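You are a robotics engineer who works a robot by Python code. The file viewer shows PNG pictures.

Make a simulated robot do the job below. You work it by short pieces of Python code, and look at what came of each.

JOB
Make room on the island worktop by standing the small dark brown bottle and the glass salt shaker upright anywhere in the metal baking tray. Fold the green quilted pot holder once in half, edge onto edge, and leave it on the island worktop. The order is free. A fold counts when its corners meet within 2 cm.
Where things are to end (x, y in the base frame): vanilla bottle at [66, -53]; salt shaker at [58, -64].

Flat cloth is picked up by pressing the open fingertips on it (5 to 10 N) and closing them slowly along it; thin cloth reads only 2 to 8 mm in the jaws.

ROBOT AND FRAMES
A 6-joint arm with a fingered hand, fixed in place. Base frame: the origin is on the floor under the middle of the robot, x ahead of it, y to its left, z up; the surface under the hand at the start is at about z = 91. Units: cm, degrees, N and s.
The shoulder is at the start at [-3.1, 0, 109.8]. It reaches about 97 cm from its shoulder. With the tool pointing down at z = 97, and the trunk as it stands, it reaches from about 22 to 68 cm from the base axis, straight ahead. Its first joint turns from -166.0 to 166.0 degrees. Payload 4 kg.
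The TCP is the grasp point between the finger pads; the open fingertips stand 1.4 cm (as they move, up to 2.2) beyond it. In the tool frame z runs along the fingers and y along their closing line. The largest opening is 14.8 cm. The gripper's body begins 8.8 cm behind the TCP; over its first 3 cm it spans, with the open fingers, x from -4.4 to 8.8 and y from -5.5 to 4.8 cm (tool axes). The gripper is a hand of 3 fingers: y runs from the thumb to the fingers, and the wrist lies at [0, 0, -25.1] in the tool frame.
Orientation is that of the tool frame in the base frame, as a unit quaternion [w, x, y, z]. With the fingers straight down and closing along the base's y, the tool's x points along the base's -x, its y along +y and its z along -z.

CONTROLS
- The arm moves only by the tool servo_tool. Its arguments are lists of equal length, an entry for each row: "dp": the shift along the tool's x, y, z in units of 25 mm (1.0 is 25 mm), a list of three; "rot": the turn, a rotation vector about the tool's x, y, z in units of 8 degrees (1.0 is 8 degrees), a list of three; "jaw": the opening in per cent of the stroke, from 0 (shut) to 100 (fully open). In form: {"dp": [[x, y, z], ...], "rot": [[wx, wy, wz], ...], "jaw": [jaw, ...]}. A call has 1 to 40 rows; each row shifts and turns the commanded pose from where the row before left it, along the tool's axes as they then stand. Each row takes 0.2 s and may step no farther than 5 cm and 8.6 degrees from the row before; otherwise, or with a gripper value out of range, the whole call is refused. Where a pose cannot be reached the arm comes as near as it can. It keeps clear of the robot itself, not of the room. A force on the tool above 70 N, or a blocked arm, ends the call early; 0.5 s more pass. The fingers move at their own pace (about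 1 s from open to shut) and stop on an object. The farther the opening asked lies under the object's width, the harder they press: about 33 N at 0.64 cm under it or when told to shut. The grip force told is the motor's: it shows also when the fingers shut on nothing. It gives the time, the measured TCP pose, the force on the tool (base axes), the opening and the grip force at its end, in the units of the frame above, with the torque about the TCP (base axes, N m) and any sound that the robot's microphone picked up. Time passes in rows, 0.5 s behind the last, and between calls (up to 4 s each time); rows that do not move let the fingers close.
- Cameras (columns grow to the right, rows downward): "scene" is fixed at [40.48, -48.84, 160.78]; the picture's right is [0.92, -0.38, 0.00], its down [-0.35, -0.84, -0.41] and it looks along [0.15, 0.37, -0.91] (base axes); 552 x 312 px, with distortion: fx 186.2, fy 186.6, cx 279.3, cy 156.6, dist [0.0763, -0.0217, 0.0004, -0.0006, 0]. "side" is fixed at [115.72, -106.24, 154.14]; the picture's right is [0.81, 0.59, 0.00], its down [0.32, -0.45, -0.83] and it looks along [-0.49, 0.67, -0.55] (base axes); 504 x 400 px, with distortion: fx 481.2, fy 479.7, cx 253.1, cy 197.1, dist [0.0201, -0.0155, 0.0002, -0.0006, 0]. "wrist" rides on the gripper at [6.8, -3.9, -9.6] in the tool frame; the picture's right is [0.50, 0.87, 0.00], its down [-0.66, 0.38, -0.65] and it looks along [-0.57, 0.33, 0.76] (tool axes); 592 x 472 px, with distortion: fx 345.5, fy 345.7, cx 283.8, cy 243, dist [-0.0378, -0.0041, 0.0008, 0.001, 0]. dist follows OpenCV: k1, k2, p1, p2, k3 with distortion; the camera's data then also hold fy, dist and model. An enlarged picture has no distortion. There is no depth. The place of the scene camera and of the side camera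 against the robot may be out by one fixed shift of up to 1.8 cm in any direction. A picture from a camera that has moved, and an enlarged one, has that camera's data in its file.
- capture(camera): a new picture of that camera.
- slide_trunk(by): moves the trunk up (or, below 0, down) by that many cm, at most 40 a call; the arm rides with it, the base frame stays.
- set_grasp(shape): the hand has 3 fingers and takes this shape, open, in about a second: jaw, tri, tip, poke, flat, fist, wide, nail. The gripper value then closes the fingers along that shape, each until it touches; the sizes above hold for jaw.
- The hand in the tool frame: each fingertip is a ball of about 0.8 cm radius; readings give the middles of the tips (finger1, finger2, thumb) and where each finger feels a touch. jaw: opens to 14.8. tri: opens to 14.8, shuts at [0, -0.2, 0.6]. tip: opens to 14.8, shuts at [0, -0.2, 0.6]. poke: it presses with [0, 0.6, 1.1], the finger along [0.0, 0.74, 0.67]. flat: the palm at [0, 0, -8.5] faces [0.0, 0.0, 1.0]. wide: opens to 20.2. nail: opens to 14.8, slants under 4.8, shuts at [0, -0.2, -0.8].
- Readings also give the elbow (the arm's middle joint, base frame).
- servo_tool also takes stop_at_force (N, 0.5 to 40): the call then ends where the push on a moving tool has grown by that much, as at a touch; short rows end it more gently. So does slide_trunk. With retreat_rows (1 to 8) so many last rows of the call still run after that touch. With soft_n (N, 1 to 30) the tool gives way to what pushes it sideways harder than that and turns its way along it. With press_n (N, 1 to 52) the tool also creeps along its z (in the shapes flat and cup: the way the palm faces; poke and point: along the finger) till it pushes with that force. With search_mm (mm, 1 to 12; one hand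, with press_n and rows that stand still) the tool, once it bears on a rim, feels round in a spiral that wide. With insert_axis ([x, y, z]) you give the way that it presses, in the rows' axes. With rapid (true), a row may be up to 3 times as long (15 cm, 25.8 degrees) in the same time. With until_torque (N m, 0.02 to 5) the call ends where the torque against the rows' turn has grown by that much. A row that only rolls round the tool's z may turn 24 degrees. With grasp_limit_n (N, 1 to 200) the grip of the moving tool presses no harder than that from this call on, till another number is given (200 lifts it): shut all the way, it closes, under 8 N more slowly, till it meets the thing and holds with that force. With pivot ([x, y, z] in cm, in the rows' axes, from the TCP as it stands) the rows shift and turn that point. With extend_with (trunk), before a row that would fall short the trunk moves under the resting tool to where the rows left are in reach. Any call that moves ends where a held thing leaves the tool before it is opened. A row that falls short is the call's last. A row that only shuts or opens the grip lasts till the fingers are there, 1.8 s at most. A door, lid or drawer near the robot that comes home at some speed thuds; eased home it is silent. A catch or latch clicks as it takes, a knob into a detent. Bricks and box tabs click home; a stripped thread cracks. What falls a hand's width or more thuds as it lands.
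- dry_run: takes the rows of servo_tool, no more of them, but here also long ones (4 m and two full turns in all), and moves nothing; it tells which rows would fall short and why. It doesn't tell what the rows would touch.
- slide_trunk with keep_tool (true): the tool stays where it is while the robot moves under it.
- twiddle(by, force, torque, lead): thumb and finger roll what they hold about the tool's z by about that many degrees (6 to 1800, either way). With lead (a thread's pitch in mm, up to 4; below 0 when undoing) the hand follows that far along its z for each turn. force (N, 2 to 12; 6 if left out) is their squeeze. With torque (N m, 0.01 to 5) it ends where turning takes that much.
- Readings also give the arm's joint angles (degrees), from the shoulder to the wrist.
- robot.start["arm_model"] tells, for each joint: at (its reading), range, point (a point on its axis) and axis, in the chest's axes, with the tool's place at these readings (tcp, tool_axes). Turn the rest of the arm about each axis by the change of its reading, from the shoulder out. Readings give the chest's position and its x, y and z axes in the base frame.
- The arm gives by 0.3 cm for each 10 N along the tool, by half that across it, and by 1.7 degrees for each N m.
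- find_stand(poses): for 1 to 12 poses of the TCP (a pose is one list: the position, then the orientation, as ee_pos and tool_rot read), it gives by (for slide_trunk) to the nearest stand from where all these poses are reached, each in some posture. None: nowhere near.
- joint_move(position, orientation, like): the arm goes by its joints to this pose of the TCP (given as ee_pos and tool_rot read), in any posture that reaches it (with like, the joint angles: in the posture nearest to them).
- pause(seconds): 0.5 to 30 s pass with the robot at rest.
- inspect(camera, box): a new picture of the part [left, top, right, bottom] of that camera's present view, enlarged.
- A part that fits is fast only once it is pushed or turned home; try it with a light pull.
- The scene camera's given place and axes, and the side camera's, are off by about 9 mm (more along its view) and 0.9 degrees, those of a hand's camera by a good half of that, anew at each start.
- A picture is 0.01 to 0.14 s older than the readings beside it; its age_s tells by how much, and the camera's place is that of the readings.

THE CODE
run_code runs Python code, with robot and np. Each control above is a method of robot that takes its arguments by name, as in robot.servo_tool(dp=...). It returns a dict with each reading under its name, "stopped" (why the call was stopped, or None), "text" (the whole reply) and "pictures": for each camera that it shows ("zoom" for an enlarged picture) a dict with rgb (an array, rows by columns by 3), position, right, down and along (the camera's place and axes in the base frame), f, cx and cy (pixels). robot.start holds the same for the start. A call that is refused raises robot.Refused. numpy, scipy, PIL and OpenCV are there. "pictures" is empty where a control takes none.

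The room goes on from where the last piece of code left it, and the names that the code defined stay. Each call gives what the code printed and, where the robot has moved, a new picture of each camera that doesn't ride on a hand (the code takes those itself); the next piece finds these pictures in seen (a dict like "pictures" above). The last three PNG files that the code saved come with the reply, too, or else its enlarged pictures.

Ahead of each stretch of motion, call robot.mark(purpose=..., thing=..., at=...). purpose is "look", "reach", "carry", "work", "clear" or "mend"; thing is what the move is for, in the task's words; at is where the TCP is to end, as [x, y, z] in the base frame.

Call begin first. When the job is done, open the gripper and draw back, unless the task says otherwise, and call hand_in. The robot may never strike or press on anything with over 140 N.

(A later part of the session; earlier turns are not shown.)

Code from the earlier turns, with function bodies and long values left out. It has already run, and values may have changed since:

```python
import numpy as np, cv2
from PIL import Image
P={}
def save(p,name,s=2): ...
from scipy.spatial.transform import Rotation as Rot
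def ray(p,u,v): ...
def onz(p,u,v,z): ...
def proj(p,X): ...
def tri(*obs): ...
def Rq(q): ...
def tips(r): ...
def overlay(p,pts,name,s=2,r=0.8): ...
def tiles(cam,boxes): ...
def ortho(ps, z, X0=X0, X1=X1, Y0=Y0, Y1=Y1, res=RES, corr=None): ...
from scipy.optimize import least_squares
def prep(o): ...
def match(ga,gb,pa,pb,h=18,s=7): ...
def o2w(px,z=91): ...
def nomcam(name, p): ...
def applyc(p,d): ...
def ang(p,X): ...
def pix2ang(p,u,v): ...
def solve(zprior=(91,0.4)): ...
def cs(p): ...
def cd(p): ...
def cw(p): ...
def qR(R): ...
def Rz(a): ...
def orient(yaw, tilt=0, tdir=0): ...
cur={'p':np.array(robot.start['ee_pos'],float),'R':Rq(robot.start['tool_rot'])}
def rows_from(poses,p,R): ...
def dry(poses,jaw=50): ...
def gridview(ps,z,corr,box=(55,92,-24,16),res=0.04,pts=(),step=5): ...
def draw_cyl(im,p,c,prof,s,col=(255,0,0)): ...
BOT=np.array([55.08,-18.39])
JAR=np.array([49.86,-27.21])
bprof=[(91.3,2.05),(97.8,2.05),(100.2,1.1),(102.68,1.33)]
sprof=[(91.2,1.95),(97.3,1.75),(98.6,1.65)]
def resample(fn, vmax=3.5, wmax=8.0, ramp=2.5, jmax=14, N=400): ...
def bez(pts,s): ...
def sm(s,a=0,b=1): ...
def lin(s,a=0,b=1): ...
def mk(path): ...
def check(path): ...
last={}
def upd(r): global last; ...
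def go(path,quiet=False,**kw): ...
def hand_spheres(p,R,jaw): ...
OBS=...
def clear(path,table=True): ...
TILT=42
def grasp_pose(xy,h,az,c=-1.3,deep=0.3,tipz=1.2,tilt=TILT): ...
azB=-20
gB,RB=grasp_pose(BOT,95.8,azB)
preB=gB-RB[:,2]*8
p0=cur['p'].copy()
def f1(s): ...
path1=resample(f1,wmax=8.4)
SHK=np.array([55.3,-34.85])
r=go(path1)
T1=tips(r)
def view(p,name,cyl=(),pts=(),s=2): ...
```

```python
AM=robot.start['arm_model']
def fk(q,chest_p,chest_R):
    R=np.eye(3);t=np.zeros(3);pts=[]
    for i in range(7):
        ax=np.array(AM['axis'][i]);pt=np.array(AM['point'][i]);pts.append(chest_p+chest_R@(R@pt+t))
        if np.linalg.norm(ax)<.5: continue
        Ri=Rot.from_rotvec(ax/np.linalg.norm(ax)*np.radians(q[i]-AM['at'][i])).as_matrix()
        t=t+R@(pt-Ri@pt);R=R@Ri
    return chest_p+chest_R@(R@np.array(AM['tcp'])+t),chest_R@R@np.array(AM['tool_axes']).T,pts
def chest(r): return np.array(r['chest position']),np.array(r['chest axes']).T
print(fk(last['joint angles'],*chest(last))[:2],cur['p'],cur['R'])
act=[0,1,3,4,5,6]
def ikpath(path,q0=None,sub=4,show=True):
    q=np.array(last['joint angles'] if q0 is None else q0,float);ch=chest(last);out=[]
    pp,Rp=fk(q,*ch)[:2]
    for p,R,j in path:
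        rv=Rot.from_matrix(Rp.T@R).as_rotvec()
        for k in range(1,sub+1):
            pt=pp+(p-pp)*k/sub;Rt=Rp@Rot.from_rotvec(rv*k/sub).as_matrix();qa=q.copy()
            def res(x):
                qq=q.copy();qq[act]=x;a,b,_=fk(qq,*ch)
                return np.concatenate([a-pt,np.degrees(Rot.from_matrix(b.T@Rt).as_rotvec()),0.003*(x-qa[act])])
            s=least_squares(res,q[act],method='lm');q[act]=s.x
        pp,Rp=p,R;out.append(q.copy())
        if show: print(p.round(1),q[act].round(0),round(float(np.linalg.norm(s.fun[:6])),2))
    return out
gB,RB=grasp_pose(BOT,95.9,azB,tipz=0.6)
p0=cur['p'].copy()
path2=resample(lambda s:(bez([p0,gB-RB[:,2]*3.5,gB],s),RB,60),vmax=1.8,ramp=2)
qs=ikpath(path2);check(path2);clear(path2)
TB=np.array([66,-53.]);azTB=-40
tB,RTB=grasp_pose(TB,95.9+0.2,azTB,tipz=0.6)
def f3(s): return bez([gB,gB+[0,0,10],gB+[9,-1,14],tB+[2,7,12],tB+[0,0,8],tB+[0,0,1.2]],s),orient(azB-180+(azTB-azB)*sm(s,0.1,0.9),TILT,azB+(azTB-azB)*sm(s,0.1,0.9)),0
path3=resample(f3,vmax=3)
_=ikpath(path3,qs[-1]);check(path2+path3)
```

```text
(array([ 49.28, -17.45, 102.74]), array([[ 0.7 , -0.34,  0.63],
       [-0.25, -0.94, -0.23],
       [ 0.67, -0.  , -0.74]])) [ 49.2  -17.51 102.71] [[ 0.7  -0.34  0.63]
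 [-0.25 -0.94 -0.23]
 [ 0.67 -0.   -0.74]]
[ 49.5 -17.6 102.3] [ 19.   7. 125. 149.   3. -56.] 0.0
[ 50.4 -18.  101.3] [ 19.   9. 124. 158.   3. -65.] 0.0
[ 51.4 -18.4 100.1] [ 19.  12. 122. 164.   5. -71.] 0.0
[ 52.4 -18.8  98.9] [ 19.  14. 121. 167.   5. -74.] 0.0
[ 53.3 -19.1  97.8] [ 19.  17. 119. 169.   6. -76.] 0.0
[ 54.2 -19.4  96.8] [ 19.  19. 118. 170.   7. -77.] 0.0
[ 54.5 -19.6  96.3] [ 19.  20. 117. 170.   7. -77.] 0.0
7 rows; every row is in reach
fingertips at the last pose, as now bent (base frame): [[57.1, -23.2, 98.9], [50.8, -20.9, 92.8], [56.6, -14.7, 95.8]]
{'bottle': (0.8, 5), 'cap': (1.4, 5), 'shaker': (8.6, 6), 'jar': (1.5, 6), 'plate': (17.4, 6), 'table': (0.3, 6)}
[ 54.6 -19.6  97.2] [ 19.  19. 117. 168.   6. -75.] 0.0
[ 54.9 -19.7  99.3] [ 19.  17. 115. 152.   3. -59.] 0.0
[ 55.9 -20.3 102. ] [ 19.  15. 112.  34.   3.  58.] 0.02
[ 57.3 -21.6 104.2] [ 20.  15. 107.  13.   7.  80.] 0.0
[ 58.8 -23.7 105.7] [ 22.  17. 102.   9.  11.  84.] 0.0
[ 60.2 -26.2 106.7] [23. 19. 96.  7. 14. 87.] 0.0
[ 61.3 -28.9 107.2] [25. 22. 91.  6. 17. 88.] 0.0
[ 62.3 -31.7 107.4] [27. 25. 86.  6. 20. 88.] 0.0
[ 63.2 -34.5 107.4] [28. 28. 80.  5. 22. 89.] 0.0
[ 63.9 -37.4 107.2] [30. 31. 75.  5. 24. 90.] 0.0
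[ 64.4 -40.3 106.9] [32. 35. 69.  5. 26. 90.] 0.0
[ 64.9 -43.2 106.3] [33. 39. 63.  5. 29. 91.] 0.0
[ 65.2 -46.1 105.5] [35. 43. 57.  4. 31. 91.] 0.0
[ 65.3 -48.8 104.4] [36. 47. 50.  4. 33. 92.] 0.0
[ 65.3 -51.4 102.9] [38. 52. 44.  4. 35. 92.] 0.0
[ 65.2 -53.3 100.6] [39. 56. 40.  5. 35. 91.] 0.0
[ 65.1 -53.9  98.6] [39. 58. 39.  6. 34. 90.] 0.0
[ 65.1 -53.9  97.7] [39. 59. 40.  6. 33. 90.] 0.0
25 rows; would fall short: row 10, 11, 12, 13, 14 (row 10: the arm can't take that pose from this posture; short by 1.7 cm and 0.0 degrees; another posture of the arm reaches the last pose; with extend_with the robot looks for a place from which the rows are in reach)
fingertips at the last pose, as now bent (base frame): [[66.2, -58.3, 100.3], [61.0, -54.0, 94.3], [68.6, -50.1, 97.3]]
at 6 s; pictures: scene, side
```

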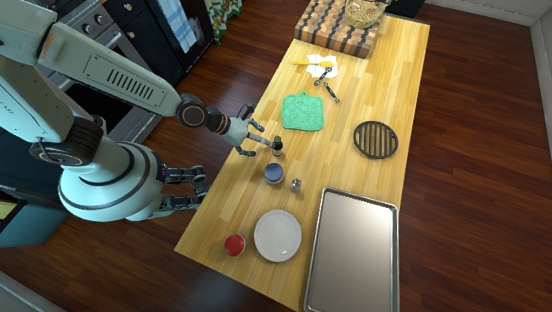

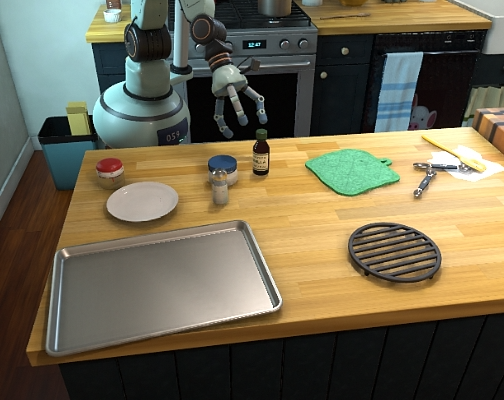

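```python
azB0=-20;azB=-36
def f2(s):
    az=azB0+(azB-azB0)*sm(s,0,0.65)
    g,R=grasp_pose(BOT,96.0,az,tipz=0.6)
    g0,R0_=grasp_pose(BOT,96.0,azB0,tipz=0.6)
    off=(p0-(g0-R0_[:,2]*8.5))*(1-sm(s,0,0.6))
    return g-R[:,2]*8.5*(1-s)+off,R,60
path2=resample(f2,vmax=1.5,wmax=3.5,ramp=2)
gB,RB=path2[-1][:2]
qs=ikpath(path2);check(path2);clear(path2)
tB,RTB=grasp_pose(TB,96.2,azTB,tipz=0.6)
def f3(s): return bez([gB,gB+[0,0,8],gB+[9,-1,13],tB+[2,7,11],tB+[0,0,8],tB+[0,0,1.2]],s),orient(azB-180+(azTB-azB)*sm(s,0.1,0.9),TILT,azB+(azTB-azB)*sm(s,0.1,0.9)),0
path3=resample(f3,vmax=lambda s:1.8+1.4*sm(s,0.1,0.35))
_=ikpath(path3,qs[-1]);check(path2+path3)
```

```text
[ 49.5 -17.6 102.3] [ 19.   7. 125. 158.   2. -65.] 0.0
[ 50.2 -17.6 101.6] [  17.    8.  124.  219.    3. -123.] 0.01
[ 50.8 -17.6 100.9] [  15.   10.  123.  245.    6. -145.] 0.0
[ 51.3 -17.7 100.4] [  14.   11.  122.  255.    9. -152.] 0.0
[ 51.8 -17.8  99.8] [  12.   13.  121.  261.   12. -154.] 0.0
[ 52.5 -18.1  98.8] [  12.   15.  119.  264.   15. -154.] 0.0
[ 53.3 -18.7  97.7] [  12.   17.  117.  260.   15. -150.] 0.0
[ 54.  -19.2  96.8] [  12.   19.  116.  257.   14. -148.] 0.0
[ 54.2 -19.4  96.4] [  13.   20.  116.  256.   14. -147.] 0.0
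9 rows; would fall short: row 2, 3, 4, 5, 6 (row 2: joint 4 at its end (1 is at the shoulder); short by 0.7 cm and 2.0 degrees; another posture of the arm reaches the last pose; with extend_with the robot looks for a place from which the rows are in reach)
fingertips at the last pose, as now bent (base frame): [[55.6, -23.6, 99.0], [50.2, -19.7, 92.9], [57.5, -15.3, 95.9]]
{'bottle': (0.8, 6), 'cap': (1.4, 7), 'shaker': (7.9, 8), 'jar': (2.6, 8), 'plate': (17.7, 8), 'table': (0.4, 8)}
[ 54.2 -19.4  97. ] [  13.   19.  115.  259.   14. -150.] 0.0
[ 54.4 -19.4  98.2] [  13.   18.  115.  266.   14. -157.] 0.0
[ 54.9 -19.6  99.8] [  13.   17.  113.  278.   14. -169.] 0.0
[ 55.6 -20.1 101.4] [  13.   16.  111.  289.   14. -181.] 0.0
[ 56.6 -21.  102.8] [  14.   17.  108.  300.   15. -193.] 0.0
[ 57.9 -22.6 104.1] [  16.   17.  104.  311.   16. -205.] 0.0
[ 59.2 -24.8 105.2] [  18.   19.   99.  321.   17. -216.] 0.0
[ 60.6 -27.4 105.9] [  20.   22.   93.  330.   19. -227.] 0.0
[ 61.7 -30.3 106.4] [  23.   24.   88.  338.   20. -235.] 0.0
[ 62.7 -33.2 106.6] [  25.   27.   83.  344.   22. -242.] 0.0
[ 63.5 -36.2 106.5] [  27.   31.   77.  349.   23. -249.] 0.0
[ 64.1 -39.2 106.3] [  29.   34.   71.  353.   25. -254.] 0.0
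[ 64.6 -42.3 105.9] [  32.   38.   65.  356.   28. -258.] 0.0
[ 65.  -45.3 105.3] [  34.   42.   59.  359.   30. -262.] 0.0
[ 65.3 -48.2 104.4] [  35.   47.   52.  362.   32. -265.] 0.0
[ 65.3 -51.  103. ] [  37.   51.   45.  364.   34. -267.] 0.0
[ 65.2 -53.2 100.8] [  39.   56.   40.  365.   35. -269.] 0.0
[ 65.1 -53.9  98.8] [  39.   58.   39.  366.   34. -270.] 0.0
[ 65.1 -53.9  97.8] [  39.   59.   40.  366.   33. -270.] 0.0
28 rows; would fall short: row 2, 3, 4, 5, 6, 14, 16, 18, 20, 22, 24, 26 (row 2: joint 4 at its end (1 is at the shoulder); short by 0.7 cm and 2.0 degrees; another posture of the arm reaches the last pose; with extend_with the robot looks for a place from which the rows are in reach)
fingertips at the last pose, as now bent (base frame): [[66.2, -58.2, 100.4], [61.0, -53.9, 94.4], [68.6, -50.1, 97.4]]
at 6 s; pictures: scene, side
```

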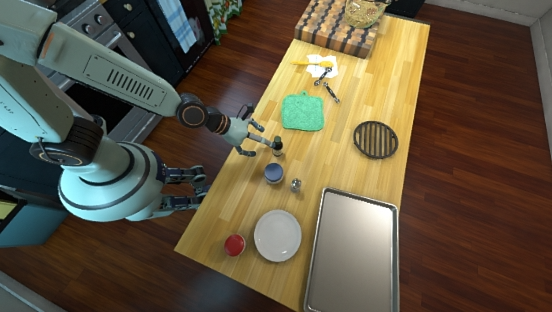

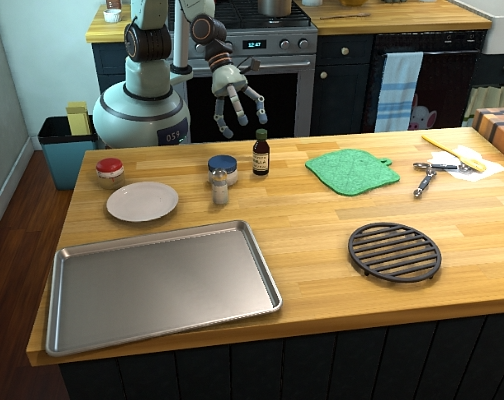

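```python
azB=-13
path2=resample(f2,vmax=1.6,wmax=3.0,ramp=2)
gB,RB=path2[-1][:2]
qs=ikpath(path2);check(path2);clear(path2)
azTB=-32
tB,RTB=grasp_pose(TB,96.2,azTB,tipz=0.6)
def f3(s):
    az=azB+(azTB-azB)*sm(s,0.3,0.9)
    return bez([gB,gB+[0,0,8],gB+[9,-1,13],tB+[2,7,11],tB+[0,0,8],tB+[0,0,1.2]],s),orient(az-180,TILT,az),0
path3=resample(f3,vmax=lambda s:1.6+1.6*sm(s,0.1,0.35))
_=ikpath(path3,qs[-1]);check(path2+path3)
```

```text
[ 49.5 -17.7 102.3] [ 19.   7. 125. 145.   3. -53.] 0.0
[ 50.4 -18.1 101.3] [ 20.   9. 124. 134.   5. -43.] 0.0
[ 51.4 -18.7 100.2] [ 21.  12. 122. 123.   8. -35.] 0.0
[ 52.4 -19.1  99.1] [ 22.  14. 120. 120.  10. -35.] 0.0
[ 53.4 -19.3  97.9] [ 22.  17. 119. 124.  10. -39.] 0.0
[ 54.3 -19.5  96.9] [ 22.  19. 117. 128.  10. -43.] 0.0
[ 54.7 -19.6  96.4] [ 22.  20. 116. 129.  10. -44.] 0.0
7 rows; every row is in reach
fingertips at the last pose, as now bent (base frame): [[57.7, -22.9, 99.0], [51.2, -21.4, 92.9], [56.2, -14.6, 95.9]]
{'bottle': (0.8, 5), 'cap': (1.4, 5), 'shaker': (9.0, 6), 'jar': (1.1, 5), 'plate': (16.8, 6), 'table': (0.4, 6)}
[ 54.7 -19.6  96.9] [ 22.  19. 116. 126.  10. -41.] 0.0
[ 54.8 -19.7  98. ] [ 22.  18. 116. 118.   9. -32.] 0.0
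[ 55.2 -19.8  99.6] [ 22.  17. 114. 101.   8. -16.] 0.0
[ 55.9 -20.2 101. ] [ 22.  17. 112.  83.   8.   3.] 0.0
[ 56.7 -20.9 102.3] [ 23.  16. 109.  66.  10.  19.] 0.0
[ 57.8 -22.2 103.7] [ 24.  17. 106.  54.  12.  32.] 0.0
[ 59.2 -24.2 104.9] [ 25.  19. 101.  46.  15.  39.] 0.0
[ 60.5 -26.8 105.8] [27. 21. 95. 41. 19. 43.] 0.0
[ 61.8 -29.7 106.3] [29. 24. 89. 37. 21. 47.] 0.0
[ 62.8 -32.7 106.5] [31. 28. 83. 34. 24. 51.] 0.0
[ 63.6 -35.8 106.6] [33. 31. 77. 31. 26. 55.] 0.0
[ 64.3 -38.9 106.4] [34. 34. 71. 27. 28. 59.] 0.0
[ 64.8 -42.  106. ] [36. 38. 65. 24. 30. 63.] 0.0
[ 65.2 -45.1 105.4] [37. 43. 58. 21. 32. 67.] 0.0
[ 65.4 -48.1 104.5] [38. 47. 51. 19. 34. 71.] 0.0
[ 65.5 -51.  103.1] [39. 52. 44. 17. 36. 74.] 0.0
[ 65.4 -53.3 100.9] [40. 57. 38. 16. 37. 75.] 0.0
[ 65.2 -54.   98.8] [41. 59. 37. 17. 36. 73.] 0.0
[ 65.2 -54.   97.8] [41. 60. 38. 18. 35. 73.] 0.0
26 rows; every row is in reach
fingertips at the last pose, as now bent (base frame): [[66.9, -58.1, 100.5], [61.2, -54.6, 94.4], [68.2, -49.8, 97.4]]
at 6 s; pictures: scene, side
```

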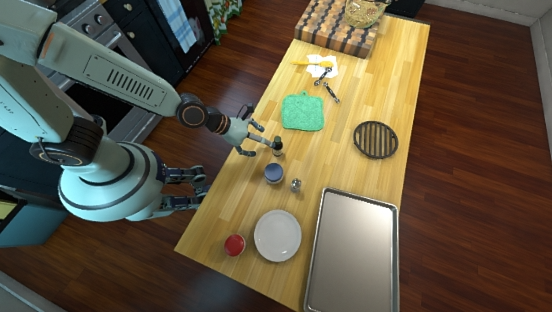

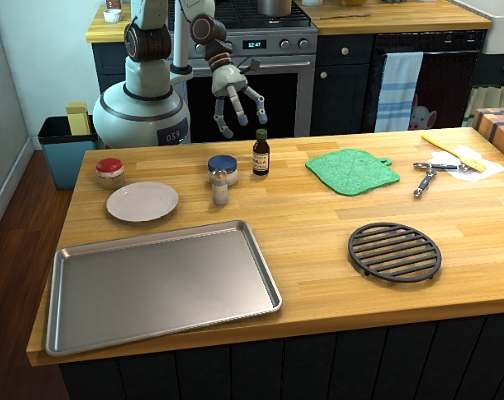

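```python
r=go(path2)
def look(sbox,cbox,cyl=(),showtips=True):
    global LW,LS,LC
    LW=cw(robot.capture(camera='wrist')['pictures']['wrist'])
    LS=cd(robot.inspect(camera='side',box=sbox)['pictures']['zoom'])
    LC=cs(robot.inspect(camera='scene',box=cbox)['pictures']['zoom'])
    T=tips(last) if showtips else []
    view(LW,'a.png',cyl,T);view(LS,'b.png',cyl,T);view(LC,'c.png',cyl,T)
print(tips(r))
look([200,105,310,195],[230,120,320,180])
```

```text
time_s: 8.1
ee_pos: [54.64, -19.52, 96.36]
tool_rot: [0.044, 0.927, -0.107, 0.356]
ft_force: [0.3, 1.2, -0.3]
torque: [-0.01, -0.02, 0.01]
finger_gap: 8.83
grasp_force: 0.0
shape: jaw
fingertips: [[4.52, 2.65, 0.58], [-4.51, 2.55, 0.68], [0.02, -5.23, 0.57]]
joint angles: [21.2, 20.1, 0.0, 116.2, 131.3, 9.8, -45.5]
elbow: [17.06, -6.08, 141.18]
joints allow a turn about the tool's z of: [220.0, -130.0]
trunk travel left (down, up): [-25.0, 6.7]
chest position: [-5.89, -0.05, 110.36]
chest axes: [[0.9881, 0.0, -0.1541], [0.0, 1.0, 0.0], [0.1541, 0.0, 0.9881]]
err [-0.05  0.11 -0.09] 0.43 stopped None
[[ 57.68 -22.95  98.97]
 [ 51.23 -21.36  92.85]
 [ 56.23 -14.52  95.92]]
at 8 s; pictures: scene, side, a.png, b.png, c.png
```

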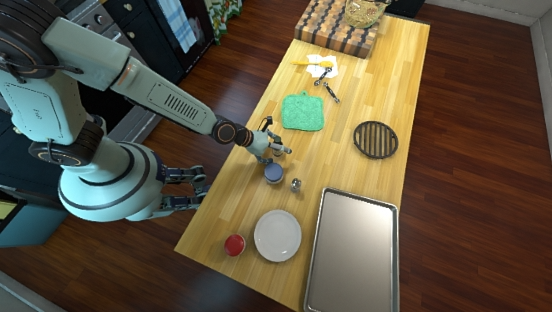

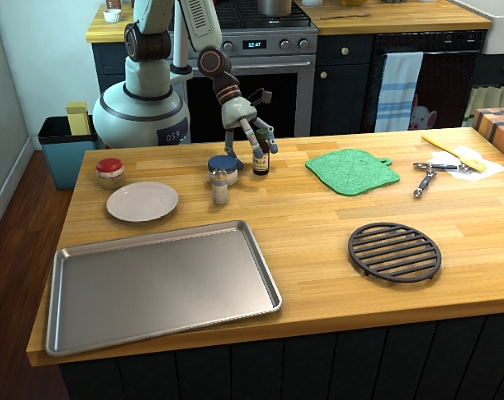

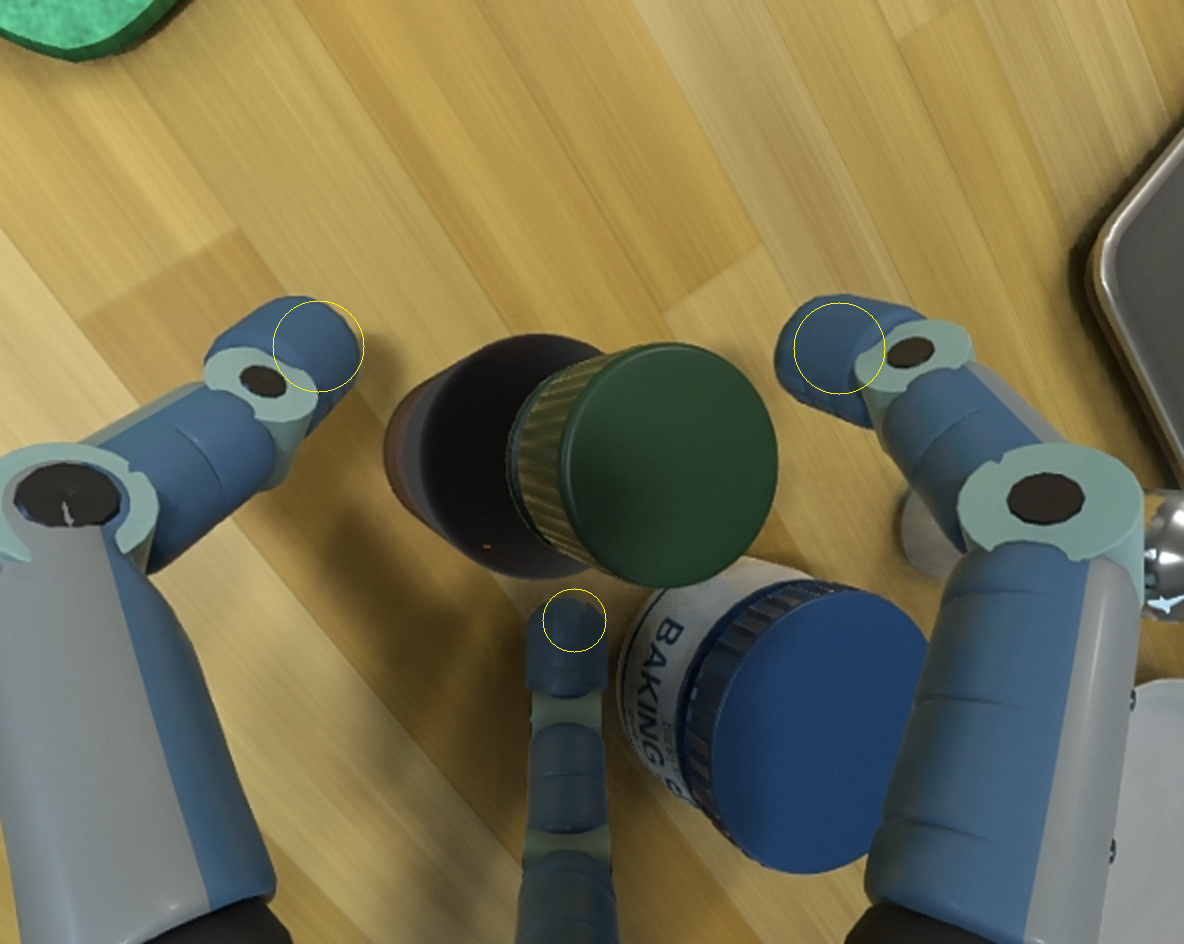

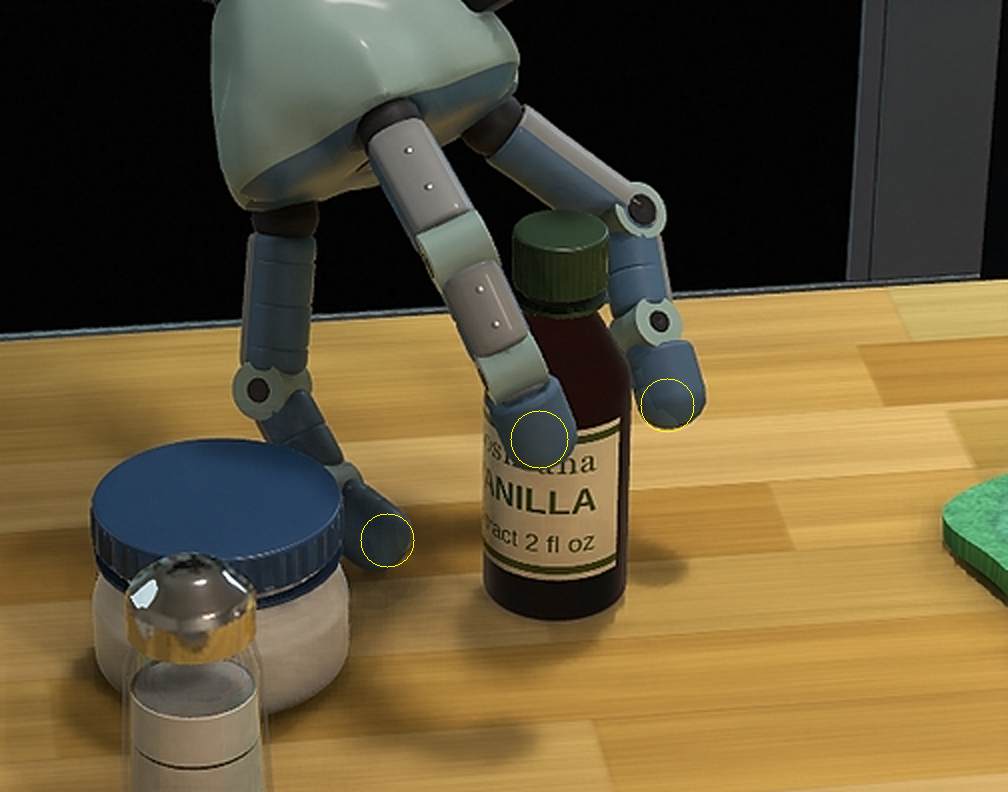

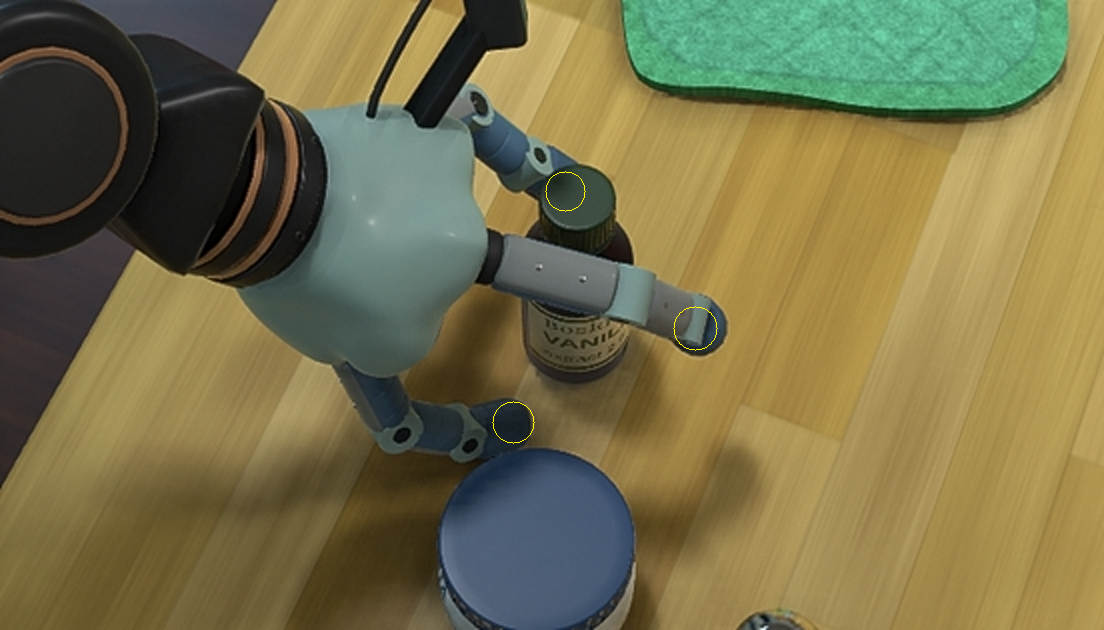

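```python
def grip(js,**kw):
    r=robot.servo_tool(dp=[[0,0,0]]*len(js),rot=[[0,0,0]]*len(js),jaw=list(js),**kw);upd(r);cur['jaw']=js[-1];print(r['text']);return r
r=grip([50,42,35],grasp_limit_n=7)
print(tips(r))
look([200,105,310,195],[230,120,320,180],[(BOT,bprof)],False)
```

```text
time_s: 10.6
ee_pos: [54.66, -19.6, 96.5]
tool_rot: [0.043, 0.927, -0.108, 0.356]
ft_force: [0.3, 1.2, 2.4]
mean force: [0.07, 0.35, 0.21]
torque: [0.04, 0.0, 0.0]
finger_gap: 4.9
grasp_force: 2.6
shape: jaw
fingertips: [[2.39, 1.41, 0.49], [-2.27, 1.43, 0.38], [-0.01, -3.31, 0.54]]
touch: [[2.14, 0.92, 0.06], [-2.1, 0.77, 0.6], [-0.04, -2.65, 0.62]]
joint angles: [21.3, 20.0, 0.0, 116.2, 131.1, 9.8, -45.3]
elbow: [17.23, -5.93, 141.14]
joints allow a turn about the tool's z of: [220.0, -130.0]
trunk travel left (down, up): [-25.0, 6.7]
chest position: [-5.91, -0.04, 110.36]
chest axes: [[0.9881, 0.0, -0.1539], [0.0, 1.0, -0.0001], [0.1539, 0.0001, 0.9881]]
[[ 56.38 -21.45  97.74]
 [ 52.94 -20.67  94.7 ]
 [ 55.77 -16.46  96.08]]
at 11 s; pictures: scene, side, a.png, b.png, c.png
```

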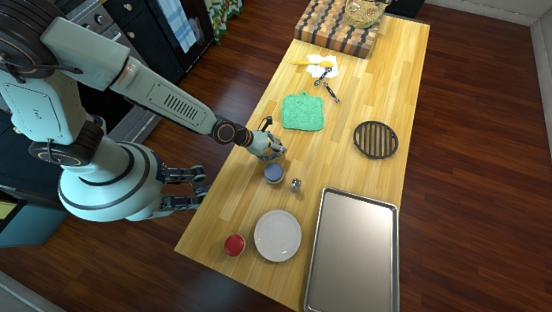

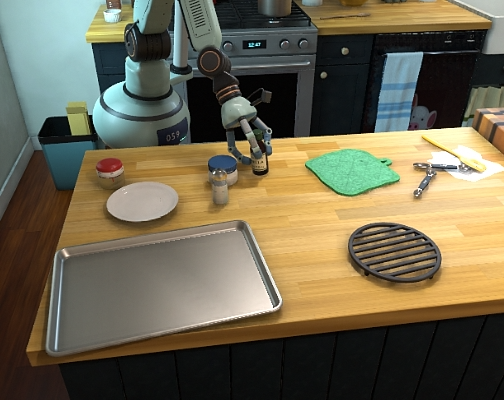

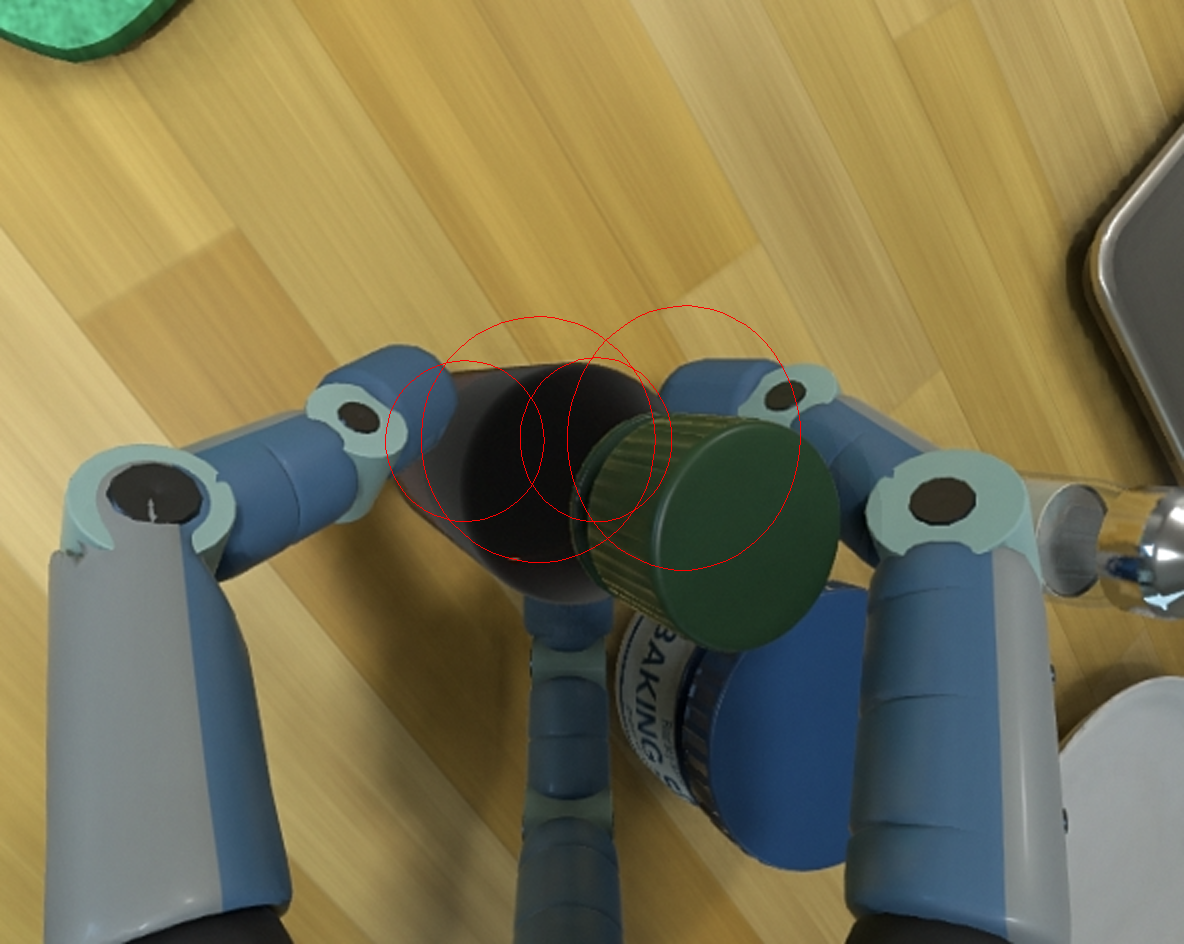

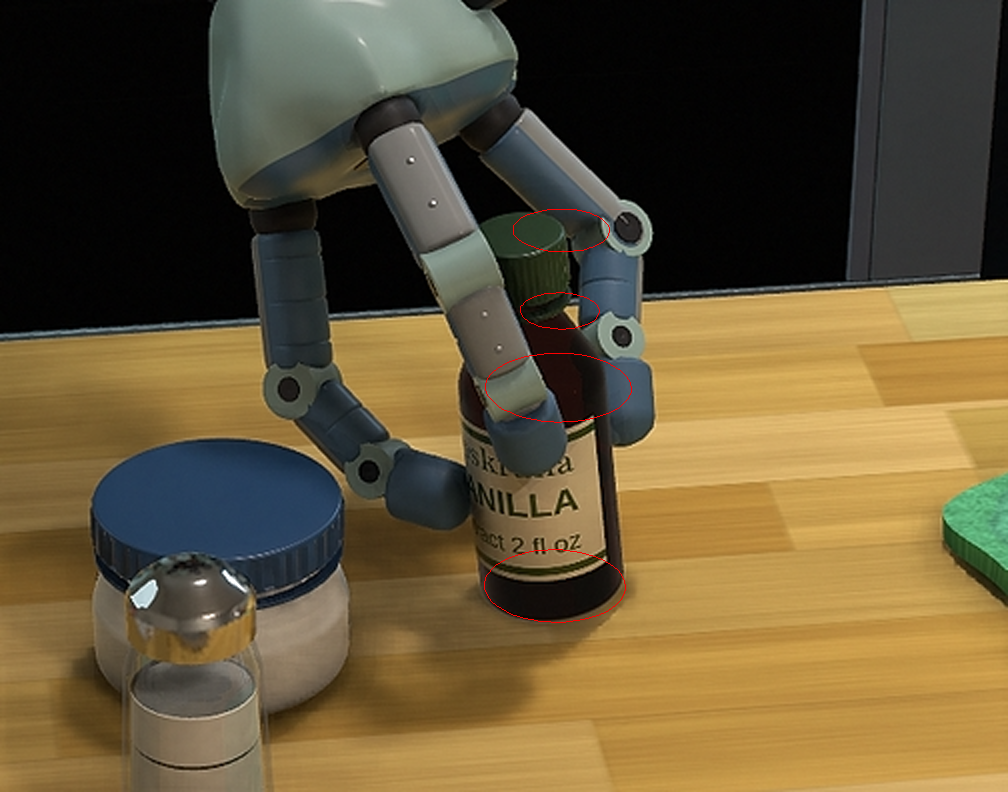

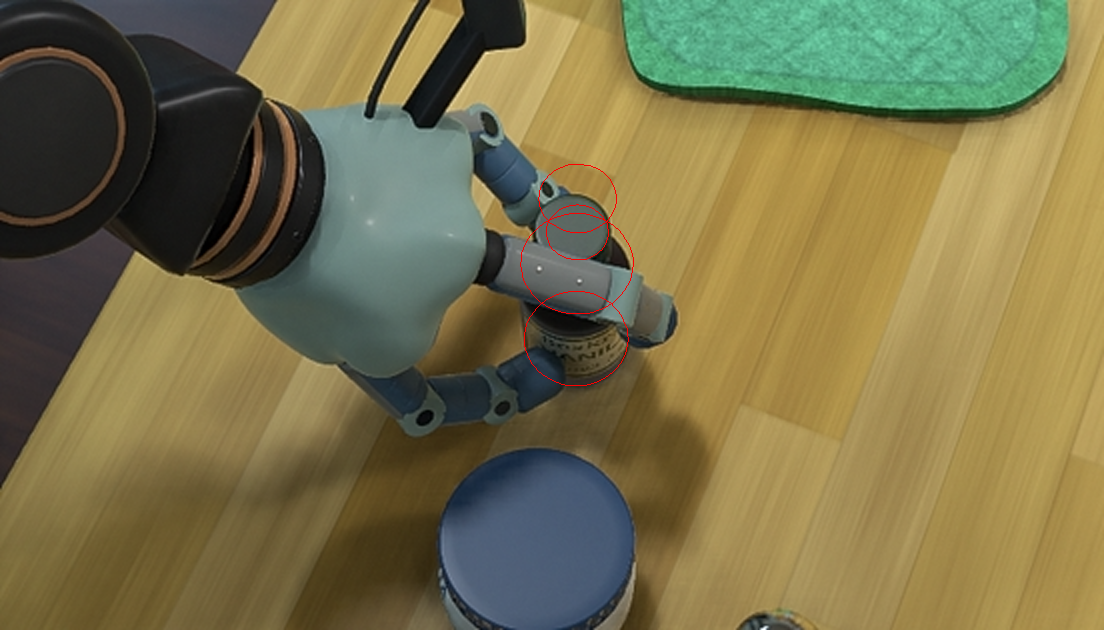

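```python
r=grip([0],grasp_limit_n=7)
look([200,105,310,195],[230,120,320,180],[(BOT,bprof)],False)
```

```text
time_s: 11.3
ee_pos: [54.64, -19.62, 96.45]
tool_rot: [0.043, 0.928, -0.107, 0.355]
ft_force: [-0.5, 0.1, -0.1]
mean force: [-0.18, 0.51, 0.75]
torque: [0.02, 0.03, 0.0]
finger_gap: 4.75
grasp_force: 6.9
shape: jaw
fingertips: [[2.23, 1.19, 0.5], [-2.27, 1.43, 0.38], [0.04, -3.22, 0.51]]
touch: [[1.73, 1.03, 0.15], [-2.14, 0.94, 0.65], [0.01, -2.62, 0.53]]
joint angles: [21.3, 20.0, 0.0, 116.2, 131.1, 9.8, -45.3]
elbow: [17.23, -5.93, 141.14]
joints allow a turn about the tool's z of: [220.0, -130.0]
trunk travel left (down, up): [-25.0, 6.7]
chest position: [-5.91, -0.04, 110.36]
chest axes: [[0.9881, 0.0, -0.1539], [0.0, 1.0, -0.0001], [0.1539, 0.0001, 0.9881]]
at 11 s; pictures: scene, side, a.png, b.png, c.png
```

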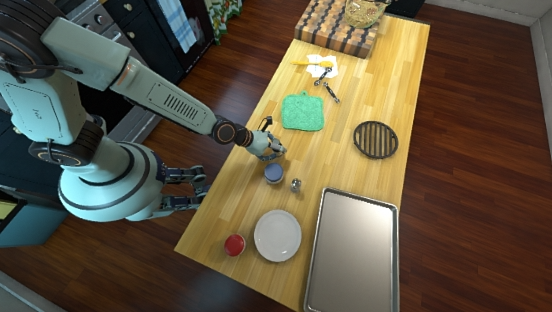

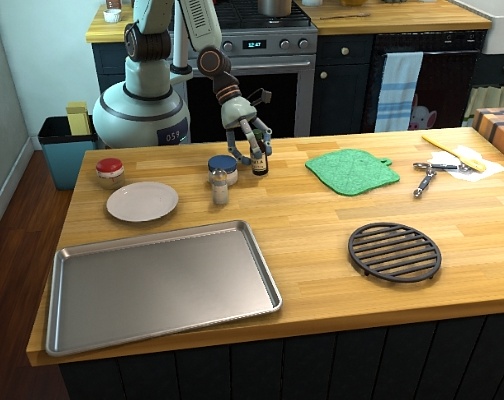

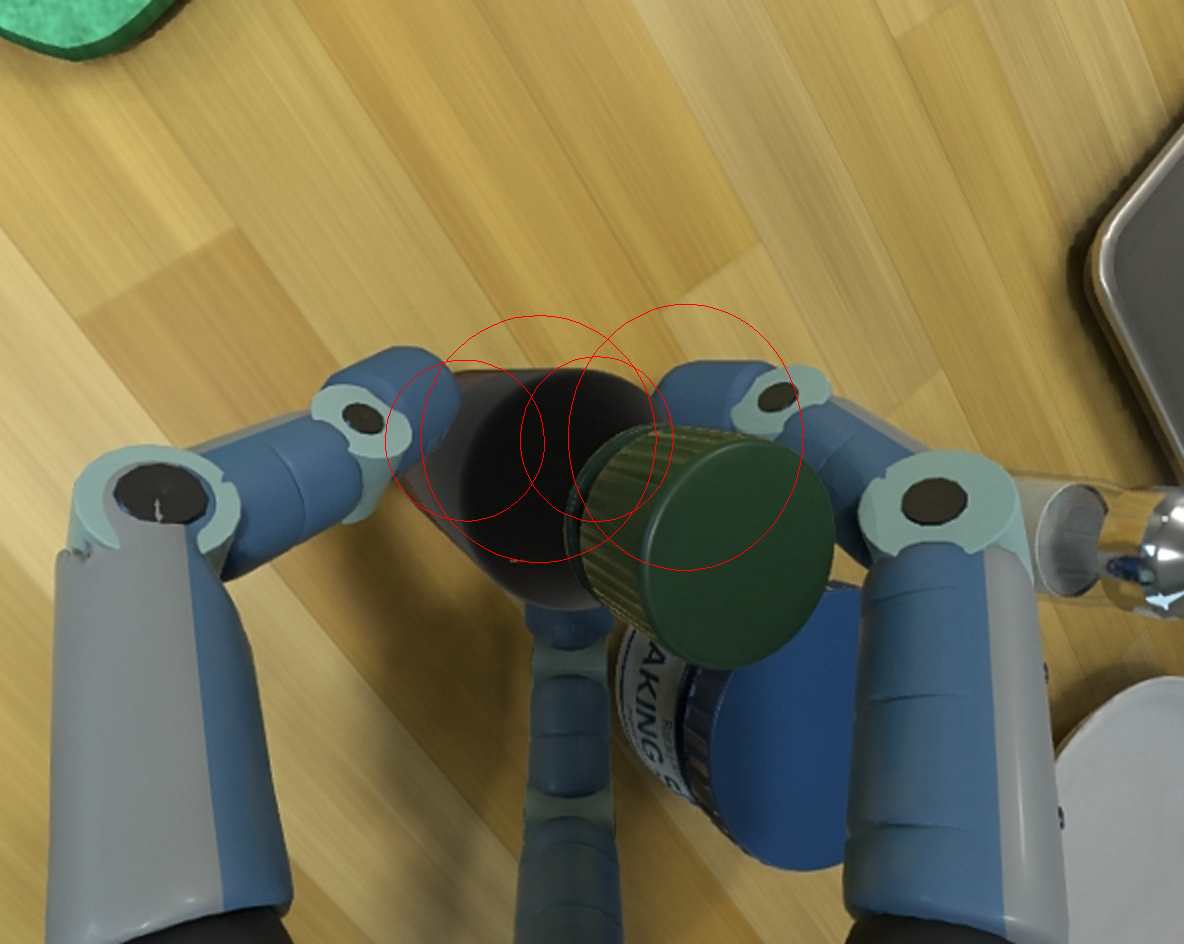

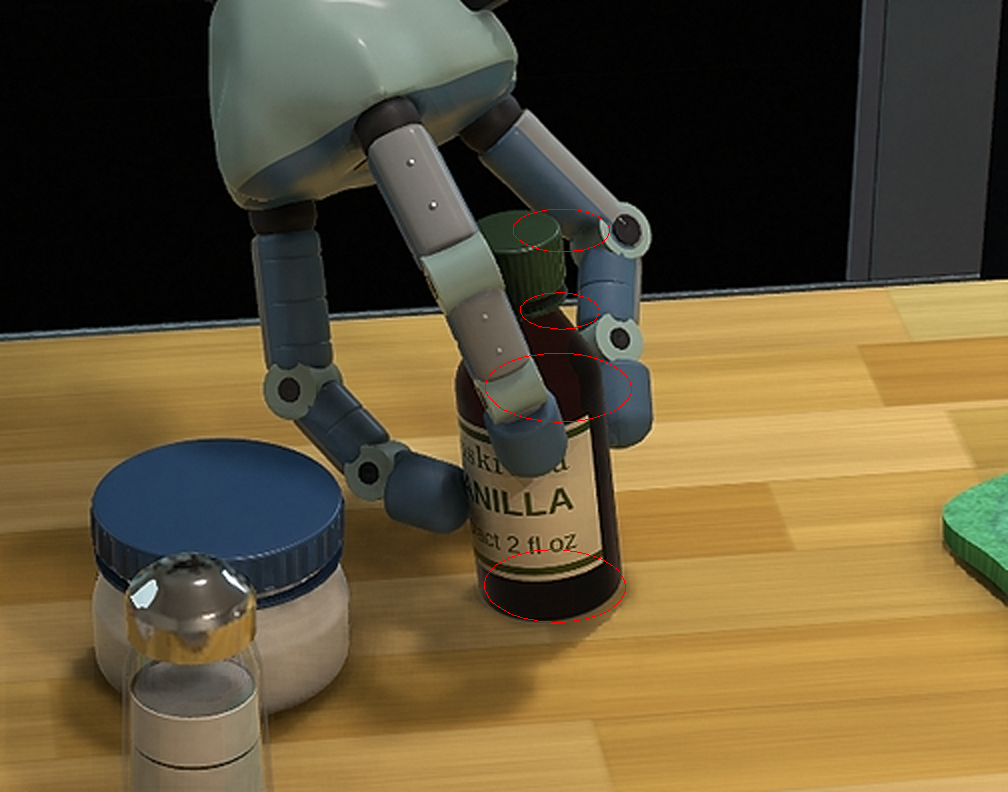

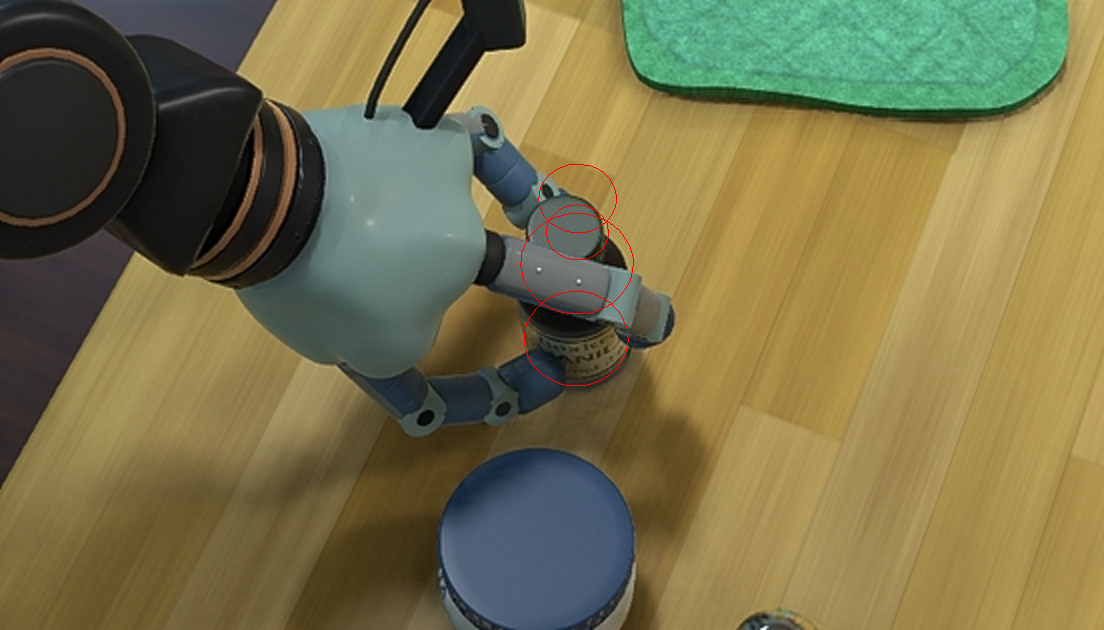

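```python
top,e=tri((LS,513/2,231/2),(LC,565/2,228/2));print(top,e)
base=np.array([54.97,-18.5,91.37])
axis=(top-base)/np.linalg.norm(top-base);print(axis,np.degrees(np.arccos(axis[2])),np.linalg.norm(top-base))
def draw_tilt(p,name,base,axis,prof,s=2):
    im=cv2.resize(p['rgb'],None,fx=s,fy=s,interpolation=cv2.INTER_CUBIC).copy()
    a=np.cross(axis,[0,1,0]);a/=np.linalg.norm(a);b=np.cross(axis,a);t=np.linspace(0,2*np.pi,60)[:,None]
    for z,r in prof:
        X=base+axis*(z-91.1)+r*(np.cos(t)*a+np.sin(t)*b)
        cv2.polylines(im,[((proj(p,X)+0.5)*s-0.5).round().astype(np.int32)],True,(255,0,0),1)
    Image.fromarray(im).save(name)
draw_tilt(LS,'a.png',base,axis,bprof);draw_tilt(LC,'b.png',base,axis,bprof)
Wref=LW
hb=cur['R'].T@(base-cur['p']);ha=cur['R'].T@axis;print(hb,ha)
def align(a,b=np.array([0,0,1.])):
    v=np.cross(a,b);return Rot.from_rotvec(v/np.linalg.norm(v)*np.arctan2(np.linalg.norm(v),a@b)).as_matrix()
def slerp(Ra,Rb,s): return Rot.from_rotvec(Rot.from_matrix(Rb@Ra.T).as_rotvec()*s).as_matrix()@Ra
Rlev=align(axis)@cur['R'];print(Rlev,np.degrees(np.arccos(-Rlev[2,2])),np.degrees(np.arctan2(Rlev[1,2],Rlev[0,2])))
Rg=cur['R'].copy();pg=cur['p'].copy()
for dz in (-12,-16,-20):
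    RT=Rz(dz)@Rlev;tB=np.array([66,-53,91.3])-RT@hb
    def f3(s):
        return bez([pg,pg+[0,0,8],pg+[9,-1,13],tB+[2,7,11],tB+[0,0,8],tB+[0,0,1.5]],s),Rz(dz*sm(s,0.3,0.9))@slerp(Rg,Rlev,sm(s,0.2,0.8)),0
    path3=resample(f3,vmax=lambda s:1.6+1.4*sm(s,0.1,0.35))
    q=ikpath(path3,show=(dz==-16));print(dz,q[-1]);check(path3+[(tB,RT,0)])
```

```text
[ 54.21 -19.4  102.77] [0.02, 0.02]
[-0.07 -0.08  0.99] 5.899447743653605 11.46069805901891
[-3.34 -1.19  3.82] [ 0.63  0.1  -0.77]
[[ 0.77 -0.23  0.6 ]
 [-0.12 -0.97 -0.22]
 [ 0.63  0.1  -0.77]] 39.53166537443946 -19.777082493898533
-12 [40.26 64.4   0.   26.83 14.09 43.15 68.36]
21 rows; every row is in reach
fingertips at the last pose, as now bent (base frame): [[67.2, -55.5, 97.6], [63.9, -54.3, 94.7], [67.5, -50.8, 95.7]]
[ 54.7 -19.6  96.9] [ 21.  19. 116. 127.  10. -42.] 0.0
[ 54.8 -19.7  98. ] [ 21.  18. 116. 118.   9. -33.] 0.0
[ 55.2 -19.8  99.5] [ 22.  17. 114. 102.   8. -16.] 0.0
[ 55.8 -20.2 100.9] [ 22.  17. 112.  82.   8.   3.] 0.0
[ 56.6 -20.8 102.2] [ 22.  16. 110.  65.   9.  21.] 0.0
[ 57.7 -22.  103.5] [ 23.  17. 106.  53.  11.  33.] 0.0
[ 59.  -23.7 104.6] [ 25.  19. 101.  44.  14.  41.] 0.0
[ 60.3 -26.  105.5] [26. 21. 96. 38. 17. 46.] 0.0
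[ 61.5 -28.6 106.1] [28. 24. 90. 33. 20. 51.] 0.0
[ 62.6 -31.3 106.4] [29. 27. 85. 28. 23. 55.] 0.0
[ 63.5 -34.1 106.5] [31. 30. 79. 24. 25. 59.] 0.0
[ 64.2 -37.  106.4] [32. 33. 73. 21. 28. 63.] 0.0
[ 64.9 -39.8 106.2] [33. 37. 66. 17. 30. 66.] 0.0
[ 65.4 -42.7 105.7] [34. 41. 60. 15. 33. 69.] 0.0
[ 65.7 -45.5 105.1] [36. 45. 53. 12. 36. 72.] 0.0
[ 66.  -48.3 104.2] [37. 50. 45. 10. 39. 74.] 0.0
[ 66.  -50.9 102.8] [38. 56. 36.  9. 42. 76.] 0.0
[ 65.9 -53.  100.8] [39. 61. 29.  9. 44. 76.] 0.0
[ 65.8 -53.6  98.8] [39. 63. 28.  9. 43. 75.] 0.0
[ 65.8 -53.7  98. ] [39. 63. 29. 10. 42. 75.] 0.0
-16 [39.37 63.5   0.   28.51  9.62 41.78 75.24]
21 rows; every row is in reach
fingertips at the last pose, as now bent (base frame): [[67.0, -55.6, 97.6], [63.8, -54.2, 94.7], [67.7, -51.0, 95.7]]
-20 [38.48 63.14  0.   29.07  4.85 41.36 82.49]
21 rows; every row is in reach
fingertips at the last pose, as now bent (base frame): [[66.8, -55.6, 97.6], [63.7, -54.0, 94.7], [67.8, -51.1, 95.7]]
at 11 s; pictures: scene, side, a.png, b.png
```

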